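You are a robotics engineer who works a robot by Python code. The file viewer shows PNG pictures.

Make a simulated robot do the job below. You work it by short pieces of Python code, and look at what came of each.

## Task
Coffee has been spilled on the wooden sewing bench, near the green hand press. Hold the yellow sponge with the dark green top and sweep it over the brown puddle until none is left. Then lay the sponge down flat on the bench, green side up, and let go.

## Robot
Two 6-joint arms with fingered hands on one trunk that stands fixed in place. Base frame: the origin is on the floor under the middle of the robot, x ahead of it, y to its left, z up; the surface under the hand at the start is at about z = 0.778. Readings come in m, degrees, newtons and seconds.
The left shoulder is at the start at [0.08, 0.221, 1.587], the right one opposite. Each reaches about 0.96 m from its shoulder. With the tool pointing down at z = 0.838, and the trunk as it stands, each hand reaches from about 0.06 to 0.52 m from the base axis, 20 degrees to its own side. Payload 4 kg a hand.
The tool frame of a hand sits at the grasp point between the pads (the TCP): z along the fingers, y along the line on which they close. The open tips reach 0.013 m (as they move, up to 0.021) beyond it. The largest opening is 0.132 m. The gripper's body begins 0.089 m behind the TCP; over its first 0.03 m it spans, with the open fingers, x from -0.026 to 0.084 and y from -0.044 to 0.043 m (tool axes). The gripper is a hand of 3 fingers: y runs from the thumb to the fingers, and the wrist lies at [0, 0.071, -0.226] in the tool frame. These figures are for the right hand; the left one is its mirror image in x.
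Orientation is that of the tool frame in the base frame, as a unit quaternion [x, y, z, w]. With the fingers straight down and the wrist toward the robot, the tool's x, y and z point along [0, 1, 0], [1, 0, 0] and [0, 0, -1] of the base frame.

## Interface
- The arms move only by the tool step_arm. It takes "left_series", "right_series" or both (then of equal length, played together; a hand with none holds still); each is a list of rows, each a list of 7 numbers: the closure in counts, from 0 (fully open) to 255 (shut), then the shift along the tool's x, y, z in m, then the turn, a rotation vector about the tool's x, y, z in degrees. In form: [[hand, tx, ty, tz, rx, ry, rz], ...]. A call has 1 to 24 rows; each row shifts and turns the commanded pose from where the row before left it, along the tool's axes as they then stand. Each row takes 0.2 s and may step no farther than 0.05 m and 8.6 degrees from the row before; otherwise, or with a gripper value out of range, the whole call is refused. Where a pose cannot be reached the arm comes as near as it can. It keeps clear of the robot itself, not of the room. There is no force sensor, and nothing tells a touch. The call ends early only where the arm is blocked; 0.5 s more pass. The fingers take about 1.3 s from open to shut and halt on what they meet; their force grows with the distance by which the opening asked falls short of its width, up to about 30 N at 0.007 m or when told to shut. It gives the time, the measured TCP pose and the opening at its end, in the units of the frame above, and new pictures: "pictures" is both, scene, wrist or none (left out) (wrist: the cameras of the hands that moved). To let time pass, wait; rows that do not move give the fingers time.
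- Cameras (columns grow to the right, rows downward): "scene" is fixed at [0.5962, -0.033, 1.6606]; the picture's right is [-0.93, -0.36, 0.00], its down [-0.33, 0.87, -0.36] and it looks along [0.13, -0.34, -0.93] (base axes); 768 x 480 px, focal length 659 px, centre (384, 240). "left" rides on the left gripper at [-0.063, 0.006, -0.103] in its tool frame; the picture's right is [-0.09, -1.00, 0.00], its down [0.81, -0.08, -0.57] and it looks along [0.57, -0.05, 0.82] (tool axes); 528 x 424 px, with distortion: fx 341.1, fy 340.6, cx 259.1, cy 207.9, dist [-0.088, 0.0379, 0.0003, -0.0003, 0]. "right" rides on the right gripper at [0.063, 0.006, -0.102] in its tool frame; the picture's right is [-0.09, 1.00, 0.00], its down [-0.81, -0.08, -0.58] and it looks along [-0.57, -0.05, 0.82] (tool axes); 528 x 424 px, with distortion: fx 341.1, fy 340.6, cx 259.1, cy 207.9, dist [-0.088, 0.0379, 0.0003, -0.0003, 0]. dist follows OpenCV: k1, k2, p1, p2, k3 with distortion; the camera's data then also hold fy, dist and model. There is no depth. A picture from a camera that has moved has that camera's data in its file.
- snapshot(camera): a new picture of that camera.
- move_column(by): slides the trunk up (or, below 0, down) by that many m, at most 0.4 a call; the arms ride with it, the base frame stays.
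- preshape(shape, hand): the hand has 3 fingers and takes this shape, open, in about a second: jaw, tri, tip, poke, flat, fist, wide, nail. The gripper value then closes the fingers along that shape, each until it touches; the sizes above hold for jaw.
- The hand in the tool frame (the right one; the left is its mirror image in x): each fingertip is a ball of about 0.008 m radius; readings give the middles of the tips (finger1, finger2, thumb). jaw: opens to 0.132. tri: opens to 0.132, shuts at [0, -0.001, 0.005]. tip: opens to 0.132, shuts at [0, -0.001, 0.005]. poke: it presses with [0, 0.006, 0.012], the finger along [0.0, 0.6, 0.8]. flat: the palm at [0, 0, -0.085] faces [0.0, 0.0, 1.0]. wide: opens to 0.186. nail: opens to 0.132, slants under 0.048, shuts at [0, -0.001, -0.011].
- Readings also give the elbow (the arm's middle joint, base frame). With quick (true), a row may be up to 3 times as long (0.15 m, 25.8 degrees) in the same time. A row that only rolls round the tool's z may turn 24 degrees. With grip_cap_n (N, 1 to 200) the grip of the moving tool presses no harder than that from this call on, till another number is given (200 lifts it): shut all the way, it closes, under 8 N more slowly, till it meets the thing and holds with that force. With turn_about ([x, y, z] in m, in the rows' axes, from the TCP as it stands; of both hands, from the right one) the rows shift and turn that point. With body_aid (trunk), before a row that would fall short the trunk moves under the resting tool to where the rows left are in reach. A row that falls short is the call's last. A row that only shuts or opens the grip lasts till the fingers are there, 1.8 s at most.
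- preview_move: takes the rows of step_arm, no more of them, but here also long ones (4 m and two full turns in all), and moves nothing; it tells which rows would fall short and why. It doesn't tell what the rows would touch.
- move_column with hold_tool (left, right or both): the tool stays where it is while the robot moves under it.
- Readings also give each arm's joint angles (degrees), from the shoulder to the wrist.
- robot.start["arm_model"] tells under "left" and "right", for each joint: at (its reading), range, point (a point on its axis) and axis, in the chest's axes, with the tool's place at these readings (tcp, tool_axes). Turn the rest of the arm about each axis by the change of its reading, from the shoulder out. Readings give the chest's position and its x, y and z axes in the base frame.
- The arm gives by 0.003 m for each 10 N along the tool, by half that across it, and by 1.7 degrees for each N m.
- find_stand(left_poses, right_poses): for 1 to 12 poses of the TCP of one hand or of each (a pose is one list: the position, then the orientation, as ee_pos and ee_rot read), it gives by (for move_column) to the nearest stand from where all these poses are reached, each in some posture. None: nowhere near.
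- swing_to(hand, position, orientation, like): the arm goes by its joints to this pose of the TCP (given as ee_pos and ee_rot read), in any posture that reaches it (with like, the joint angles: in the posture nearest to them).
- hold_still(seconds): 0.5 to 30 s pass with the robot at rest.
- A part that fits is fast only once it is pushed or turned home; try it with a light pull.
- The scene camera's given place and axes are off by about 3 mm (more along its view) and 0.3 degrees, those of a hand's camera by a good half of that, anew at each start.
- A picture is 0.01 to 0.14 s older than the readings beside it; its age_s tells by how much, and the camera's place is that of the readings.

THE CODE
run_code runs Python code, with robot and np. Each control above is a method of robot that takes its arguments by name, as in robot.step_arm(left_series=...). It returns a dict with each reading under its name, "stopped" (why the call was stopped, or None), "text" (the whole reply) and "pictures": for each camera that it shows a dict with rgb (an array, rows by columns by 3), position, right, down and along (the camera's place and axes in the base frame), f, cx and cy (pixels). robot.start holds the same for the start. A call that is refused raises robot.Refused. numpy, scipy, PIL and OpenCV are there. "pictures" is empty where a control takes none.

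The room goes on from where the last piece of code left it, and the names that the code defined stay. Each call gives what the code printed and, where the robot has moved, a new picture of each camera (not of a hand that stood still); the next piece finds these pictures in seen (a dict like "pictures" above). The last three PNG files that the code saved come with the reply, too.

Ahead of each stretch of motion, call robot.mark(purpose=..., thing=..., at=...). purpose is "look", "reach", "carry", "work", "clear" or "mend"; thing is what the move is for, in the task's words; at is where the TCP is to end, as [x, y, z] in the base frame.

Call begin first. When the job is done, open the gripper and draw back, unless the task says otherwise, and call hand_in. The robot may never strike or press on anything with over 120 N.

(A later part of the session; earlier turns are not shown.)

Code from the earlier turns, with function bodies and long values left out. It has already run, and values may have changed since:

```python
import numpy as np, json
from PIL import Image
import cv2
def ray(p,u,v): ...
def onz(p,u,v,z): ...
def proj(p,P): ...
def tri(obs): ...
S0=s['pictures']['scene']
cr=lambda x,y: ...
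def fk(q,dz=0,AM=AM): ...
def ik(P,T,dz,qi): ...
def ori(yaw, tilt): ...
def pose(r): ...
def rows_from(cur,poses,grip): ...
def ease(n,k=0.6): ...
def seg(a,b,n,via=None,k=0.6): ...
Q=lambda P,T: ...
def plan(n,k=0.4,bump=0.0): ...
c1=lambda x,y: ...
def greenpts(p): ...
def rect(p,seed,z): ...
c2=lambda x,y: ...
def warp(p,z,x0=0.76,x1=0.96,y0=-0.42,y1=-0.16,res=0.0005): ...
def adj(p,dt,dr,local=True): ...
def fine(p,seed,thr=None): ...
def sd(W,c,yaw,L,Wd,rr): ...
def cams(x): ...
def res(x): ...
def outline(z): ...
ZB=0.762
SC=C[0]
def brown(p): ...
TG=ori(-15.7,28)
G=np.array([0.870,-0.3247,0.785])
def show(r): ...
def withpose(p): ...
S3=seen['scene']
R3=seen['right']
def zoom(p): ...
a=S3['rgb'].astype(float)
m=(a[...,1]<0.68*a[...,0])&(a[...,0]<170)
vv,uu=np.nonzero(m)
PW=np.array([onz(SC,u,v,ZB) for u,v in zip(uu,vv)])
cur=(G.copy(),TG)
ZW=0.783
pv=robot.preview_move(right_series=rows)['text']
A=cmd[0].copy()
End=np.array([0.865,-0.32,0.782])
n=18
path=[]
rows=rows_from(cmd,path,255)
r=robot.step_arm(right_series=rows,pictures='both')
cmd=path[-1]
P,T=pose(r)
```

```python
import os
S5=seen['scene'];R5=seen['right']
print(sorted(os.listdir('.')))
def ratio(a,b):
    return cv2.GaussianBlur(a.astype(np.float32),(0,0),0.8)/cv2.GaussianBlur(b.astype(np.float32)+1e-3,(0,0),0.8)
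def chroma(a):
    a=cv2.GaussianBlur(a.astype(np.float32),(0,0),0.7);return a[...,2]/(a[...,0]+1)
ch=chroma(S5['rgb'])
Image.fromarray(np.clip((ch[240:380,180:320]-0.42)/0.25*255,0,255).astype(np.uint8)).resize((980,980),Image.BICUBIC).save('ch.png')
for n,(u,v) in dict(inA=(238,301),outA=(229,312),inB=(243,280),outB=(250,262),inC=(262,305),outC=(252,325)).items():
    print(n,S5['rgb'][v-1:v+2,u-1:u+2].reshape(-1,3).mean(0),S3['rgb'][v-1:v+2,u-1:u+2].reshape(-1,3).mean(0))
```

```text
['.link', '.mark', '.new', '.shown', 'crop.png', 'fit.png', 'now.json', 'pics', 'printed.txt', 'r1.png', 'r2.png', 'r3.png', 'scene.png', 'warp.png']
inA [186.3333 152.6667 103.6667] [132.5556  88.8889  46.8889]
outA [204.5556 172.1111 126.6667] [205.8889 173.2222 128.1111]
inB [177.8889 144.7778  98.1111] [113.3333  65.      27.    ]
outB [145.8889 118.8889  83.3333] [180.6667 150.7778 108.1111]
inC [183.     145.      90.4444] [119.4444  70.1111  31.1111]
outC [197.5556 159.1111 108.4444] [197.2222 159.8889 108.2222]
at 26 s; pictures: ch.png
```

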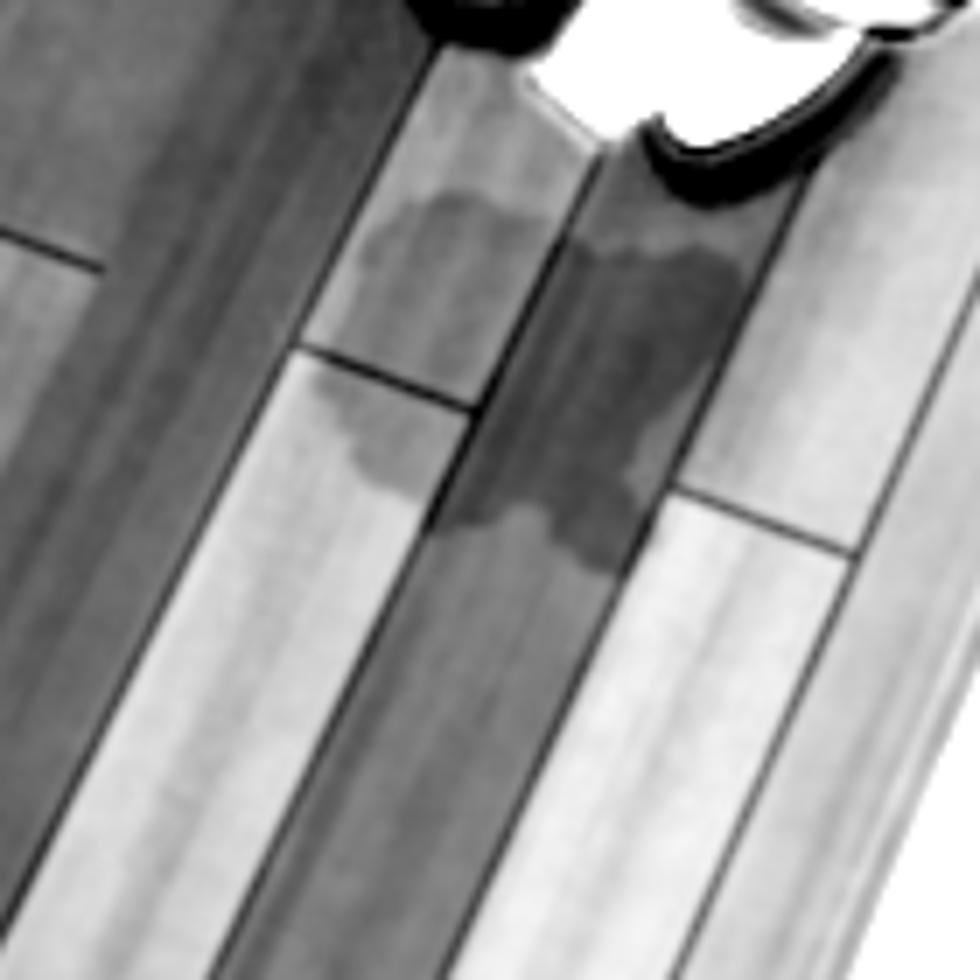

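```python
print(sorted(os.listdir('pics')))
```

```text
['000_left.json', '000_left.png', '000_right.json', '000_right.png', '000_scene.json', '000_scene.png', '001_left.json', '001_left.png', '001_right.json', '001_right.png', '001_scene.json', '001_scene.png', '004_left.json', '004_left.png', '004_right.json', '004_right.png', '004_scene.json', '004_scene.png', '040_left.json', '040_left.png', '040_right.json', '040_right.png', '040_scene.json', '040_scene.png', '042_left.json', '042_left.png', '042_right.json', '042_right.png', '042_scene.json', '042_scene.png', '045_left.json', '045_left.png', '045_right.json', '045_right.png', '045_scene.json', '045_scene.png', '047_right.json', '047_right.png', '047_scene.json', '047_scene.png', '048_left.json', '048_left.png', '048_right.json', '048_right.png', '048_scene.json', '048_scene.png', '053_left.json', '053_left.png', '053_right.json', '053_right.png', '053_scene.json', '053_scene.png', '054_right.json', '054_right.png', '054_scene.json', '054_scene.png', '055_left.json', '055_left.png', '055_right.json', '055_right.png', '055_scene.json', '055_scene.png', '057_right.json', '057_right.png', '057_scene.json', '057_scene.png', '058_left.json', '058_left.png', '058_right.json', '058_right.png', '058_scene.json', '058_scene.png', '059_right.json', '059_right.png', '059_scene.json', '059_scene.png', '060_left.json', '060_left.png', '060_right.json', '060_right.png', '060_scene.json', '060_scene.png']
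at 26 s; pictures: none, as the robot has not moved
```

```python
L=lambda n:np.array(Image.open(f'pics/{n}_scene.png').convert('RGB'))
A1=L('058');A2=L('060')
Image.fromarray(np.hstack([np.clip((chroma(a)[240:340,190:310]-0.42)/0.25*255,0,255).astype(np.uint8) for a in (A1,A2)])).resize((1680,700),Image.BICUBIC).save('ch.png')
for a in (A1,A2):
    c=chroma(a)
    print([round(float(c[v-1:v+2,u-2:u+3].mean()),4) for u,v in [(248,264),(245,274),(242,280),(268,270),(265,281)]])
```

```text
[0.5998, 0.542, 0.5401, 0.5462, 0.4938]
[0.5617, 0.5358, 0.544, 0.5111, 0.4981]
at 26 s; pictures: ch.png
```

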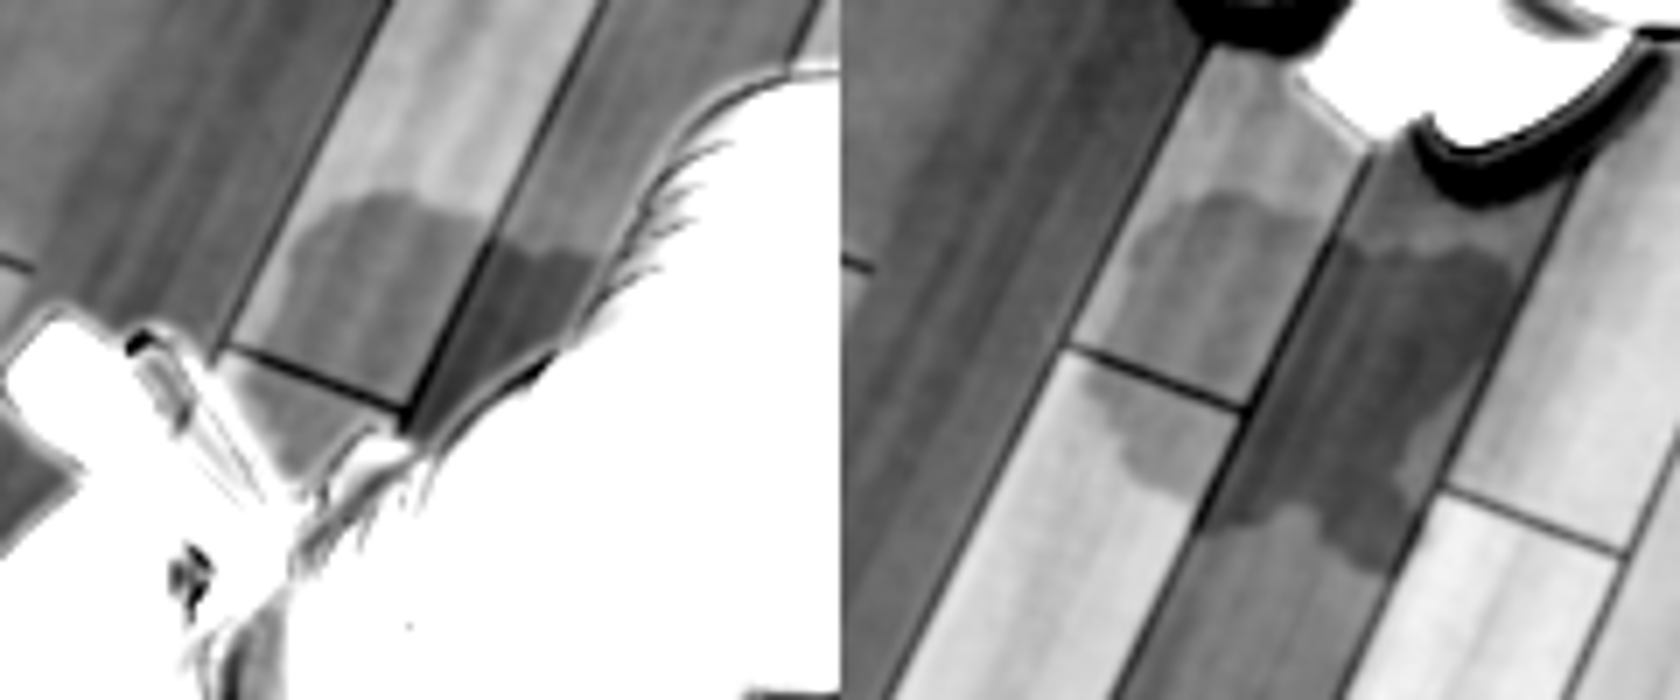

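```python
r=robot.hold_still(seconds=8)
S6=robot.snapshot(camera='scene')['pictures']['scene']
pts=[(248,264),(245,274),(242,280),(265,281),(238,301),(258,298),(266,310),(229,312),(252,325)]
def meas(a):
    c=chroma(a);return [round(float(c[v-1:v+2,u-2:u+3].mean()),4) for u,v in pts]
print(meas(A2));print(meas(S6['rgb']));show(r)
def chim(*aa): Image.fromarray(np.hstack([np.clip((chroma(a)[240:380,190:310]-0.42)/0.25*255,0,255).astype(np.uint8) for a in aa])).resize((720*len(aa),840),Image.BICUBIC).save('ch.png')
chim(A2,S6['rgb'])
```

```text
[0.5617, 0.5358, 0.544, 0.4981, 0.5556, 0.4879, 0.4942, 0.6165, 0.5456]
[0.5614, 0.5558, 0.5653, 0.5192, 0.5823, 0.5128, 0.5176, 0.6182, 0.5439]
{'stopped': None, 'time': 33.9, 'right_ee_pos': [0.8663, -0.3173, 0.7832], 'right_ee_rot': [0.962, -0.13, 0.239, 0.03], 'right_opening': 0.0191, 'right_shape': 'jaw', 'right_fingertips': [[0.0116, -0.0019, 0.0039], [-0.0124, -0.0005, 0.0048], [0.0001, -0.0332, 0.0031]], 'right_joint angles': [10.0, 54.8, 0.0, 39.3, 39.9, -68.3, 78.1], 'right_elbow': [0.4036, -0.2796, 1.0015], 'chest position': [0.0038, -0.0247, 1.1888]}
at 34 s; pictures: scene, ch.png
```

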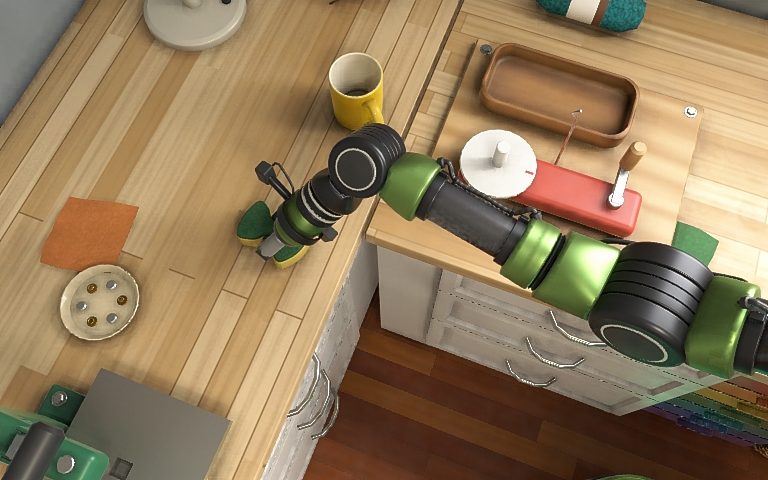

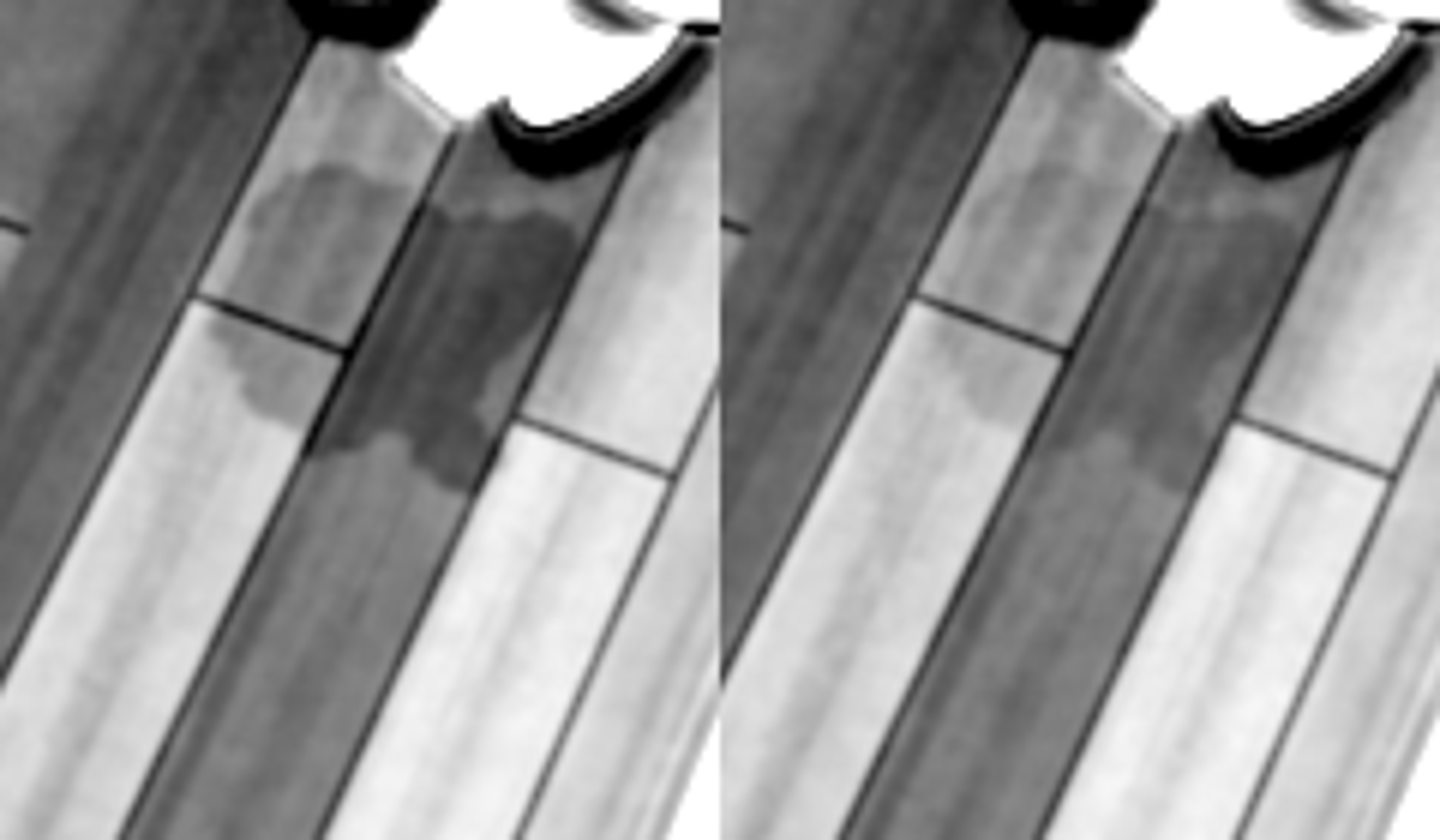

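```python
A=cmd[0].copy()
Up=np.array([0.77,-0.30,0.95])
robot.mark(purpose="clear",thing="yellow sponge",at=Up.tolist())
B=A+[0,0,0.0025]
path=[(A+(B-A)*u,TG) for u in (0.3,0.6,0.8,1,1,1,1)]
grip=[195,160,125,90,55,20,0]
p2=seg((B,TG),(Up,TG),9,via=B+[-0.02,0.005,0.08],k=0.9)
path+=p2;grip+=[0]*len(p2)
rows=rows_from(cmd,path,grip)
pv=robot.preview_move(right_series=rows)['text'];print(pv)
if pv.startswith('every'):
    r=robot.step_arm(right_series=rows,pictures='both');cmd=path[-1];show(r)
    Image.fromarray(r['pictures']['right']['rgb']).resize((1056,848),Image.BICUBIC).save('r3.png')
    Image.fromarray(np.hstack([zoom(S0),zoom(r['pictures']['scene'])])).save('crop.png')
    print(meas(r['pictures']['scene']['rgb']))
```

```text
every row is in reach
right fingertips at the last pose, as now bent (base frame): [[0.783, -0.3, 0.952], [0.763, -0.296, 0.94], [0.781, -0.266, 0.947]]
{'stopped': None, 'time': 39.8, 'right_ee_pos': [0.7704, -0.2989, 0.95], 'right_ee_rot': [0.962, -0.13, 0.24, 0.032], 'right_opening': 0.1309, 'right_shape': 'jaw', 'right_fingertips': [[0.0118, 0.0733, 0.0049], [-0.0123, 0.0736, 0.0048], [0.0001, -0.0747, 0.0042]], 'right_joint angles': [9.5, 45.8, 0.0, 86.6, 36.6, -98.4, 102.0], 'right_elbow': [0.3717, -0.2678, 0.9501], "right joints allow a turn about the tool's z of": [70.0, -30.0], 'chest position': [0.0039, -0.025, 1.1888]}
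[0.5995, 0.6013, 0.6024, 0.5454, 0.6131, 0.5335, 0.5407, 0.627, 0.551]
at 40 s; pictures: scene, right, r3.png, crop.png
```

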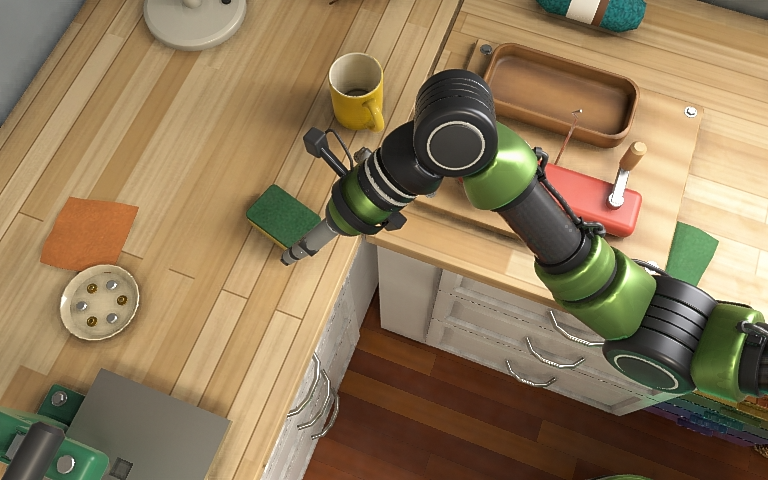

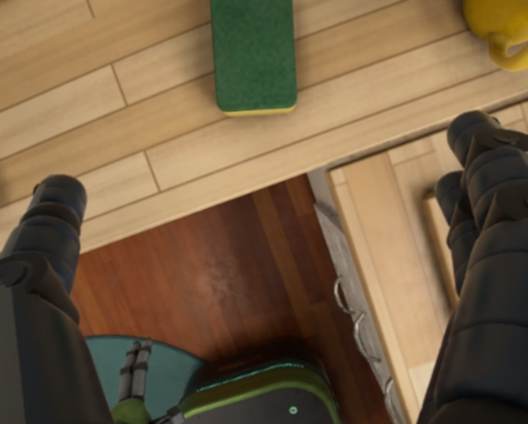

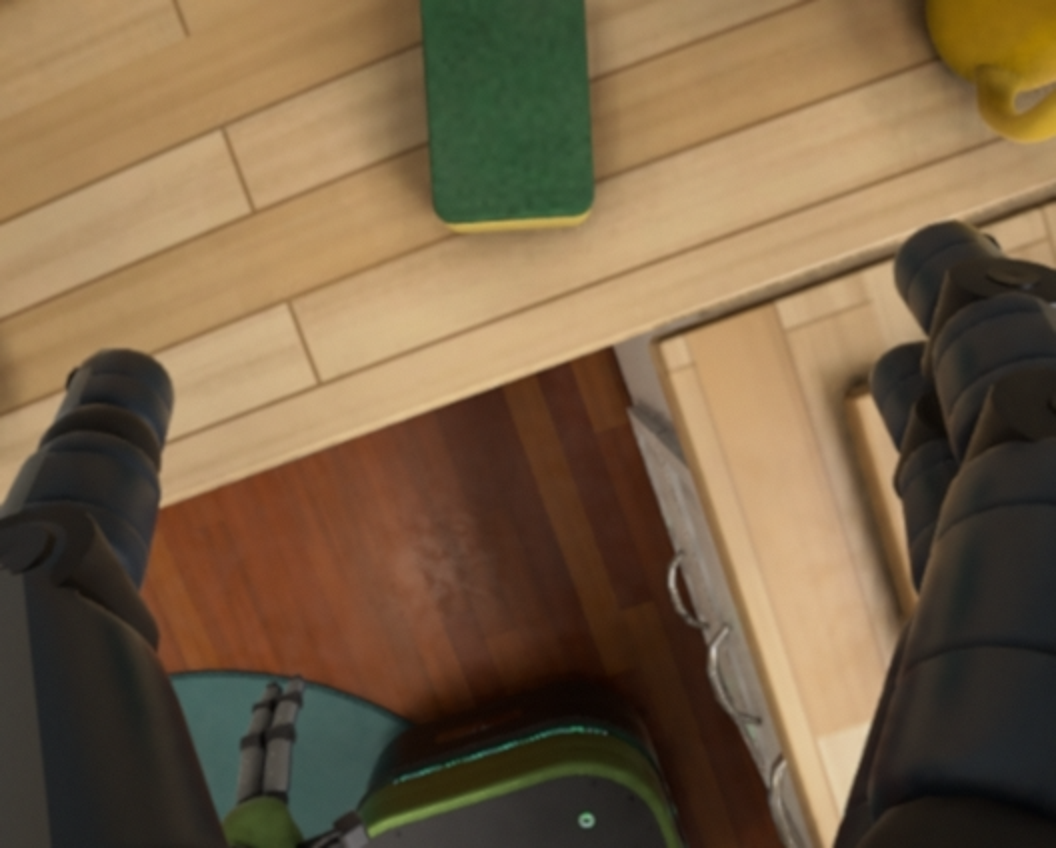

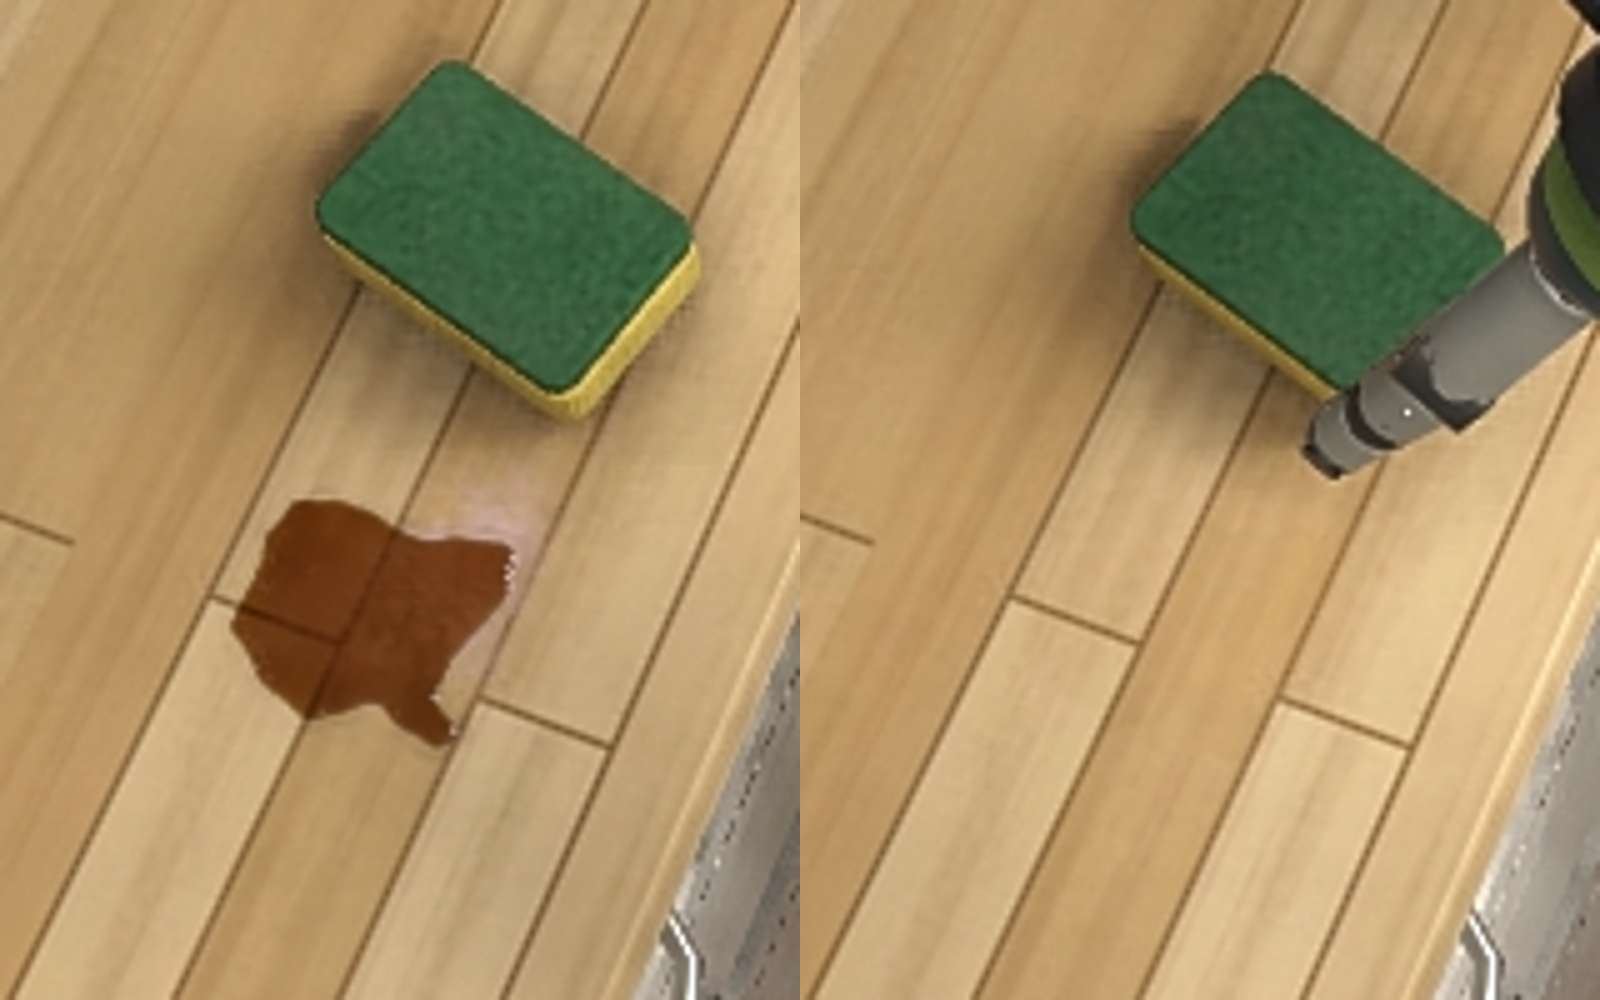

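Request:
hand_in()

```text
Handed in.
```

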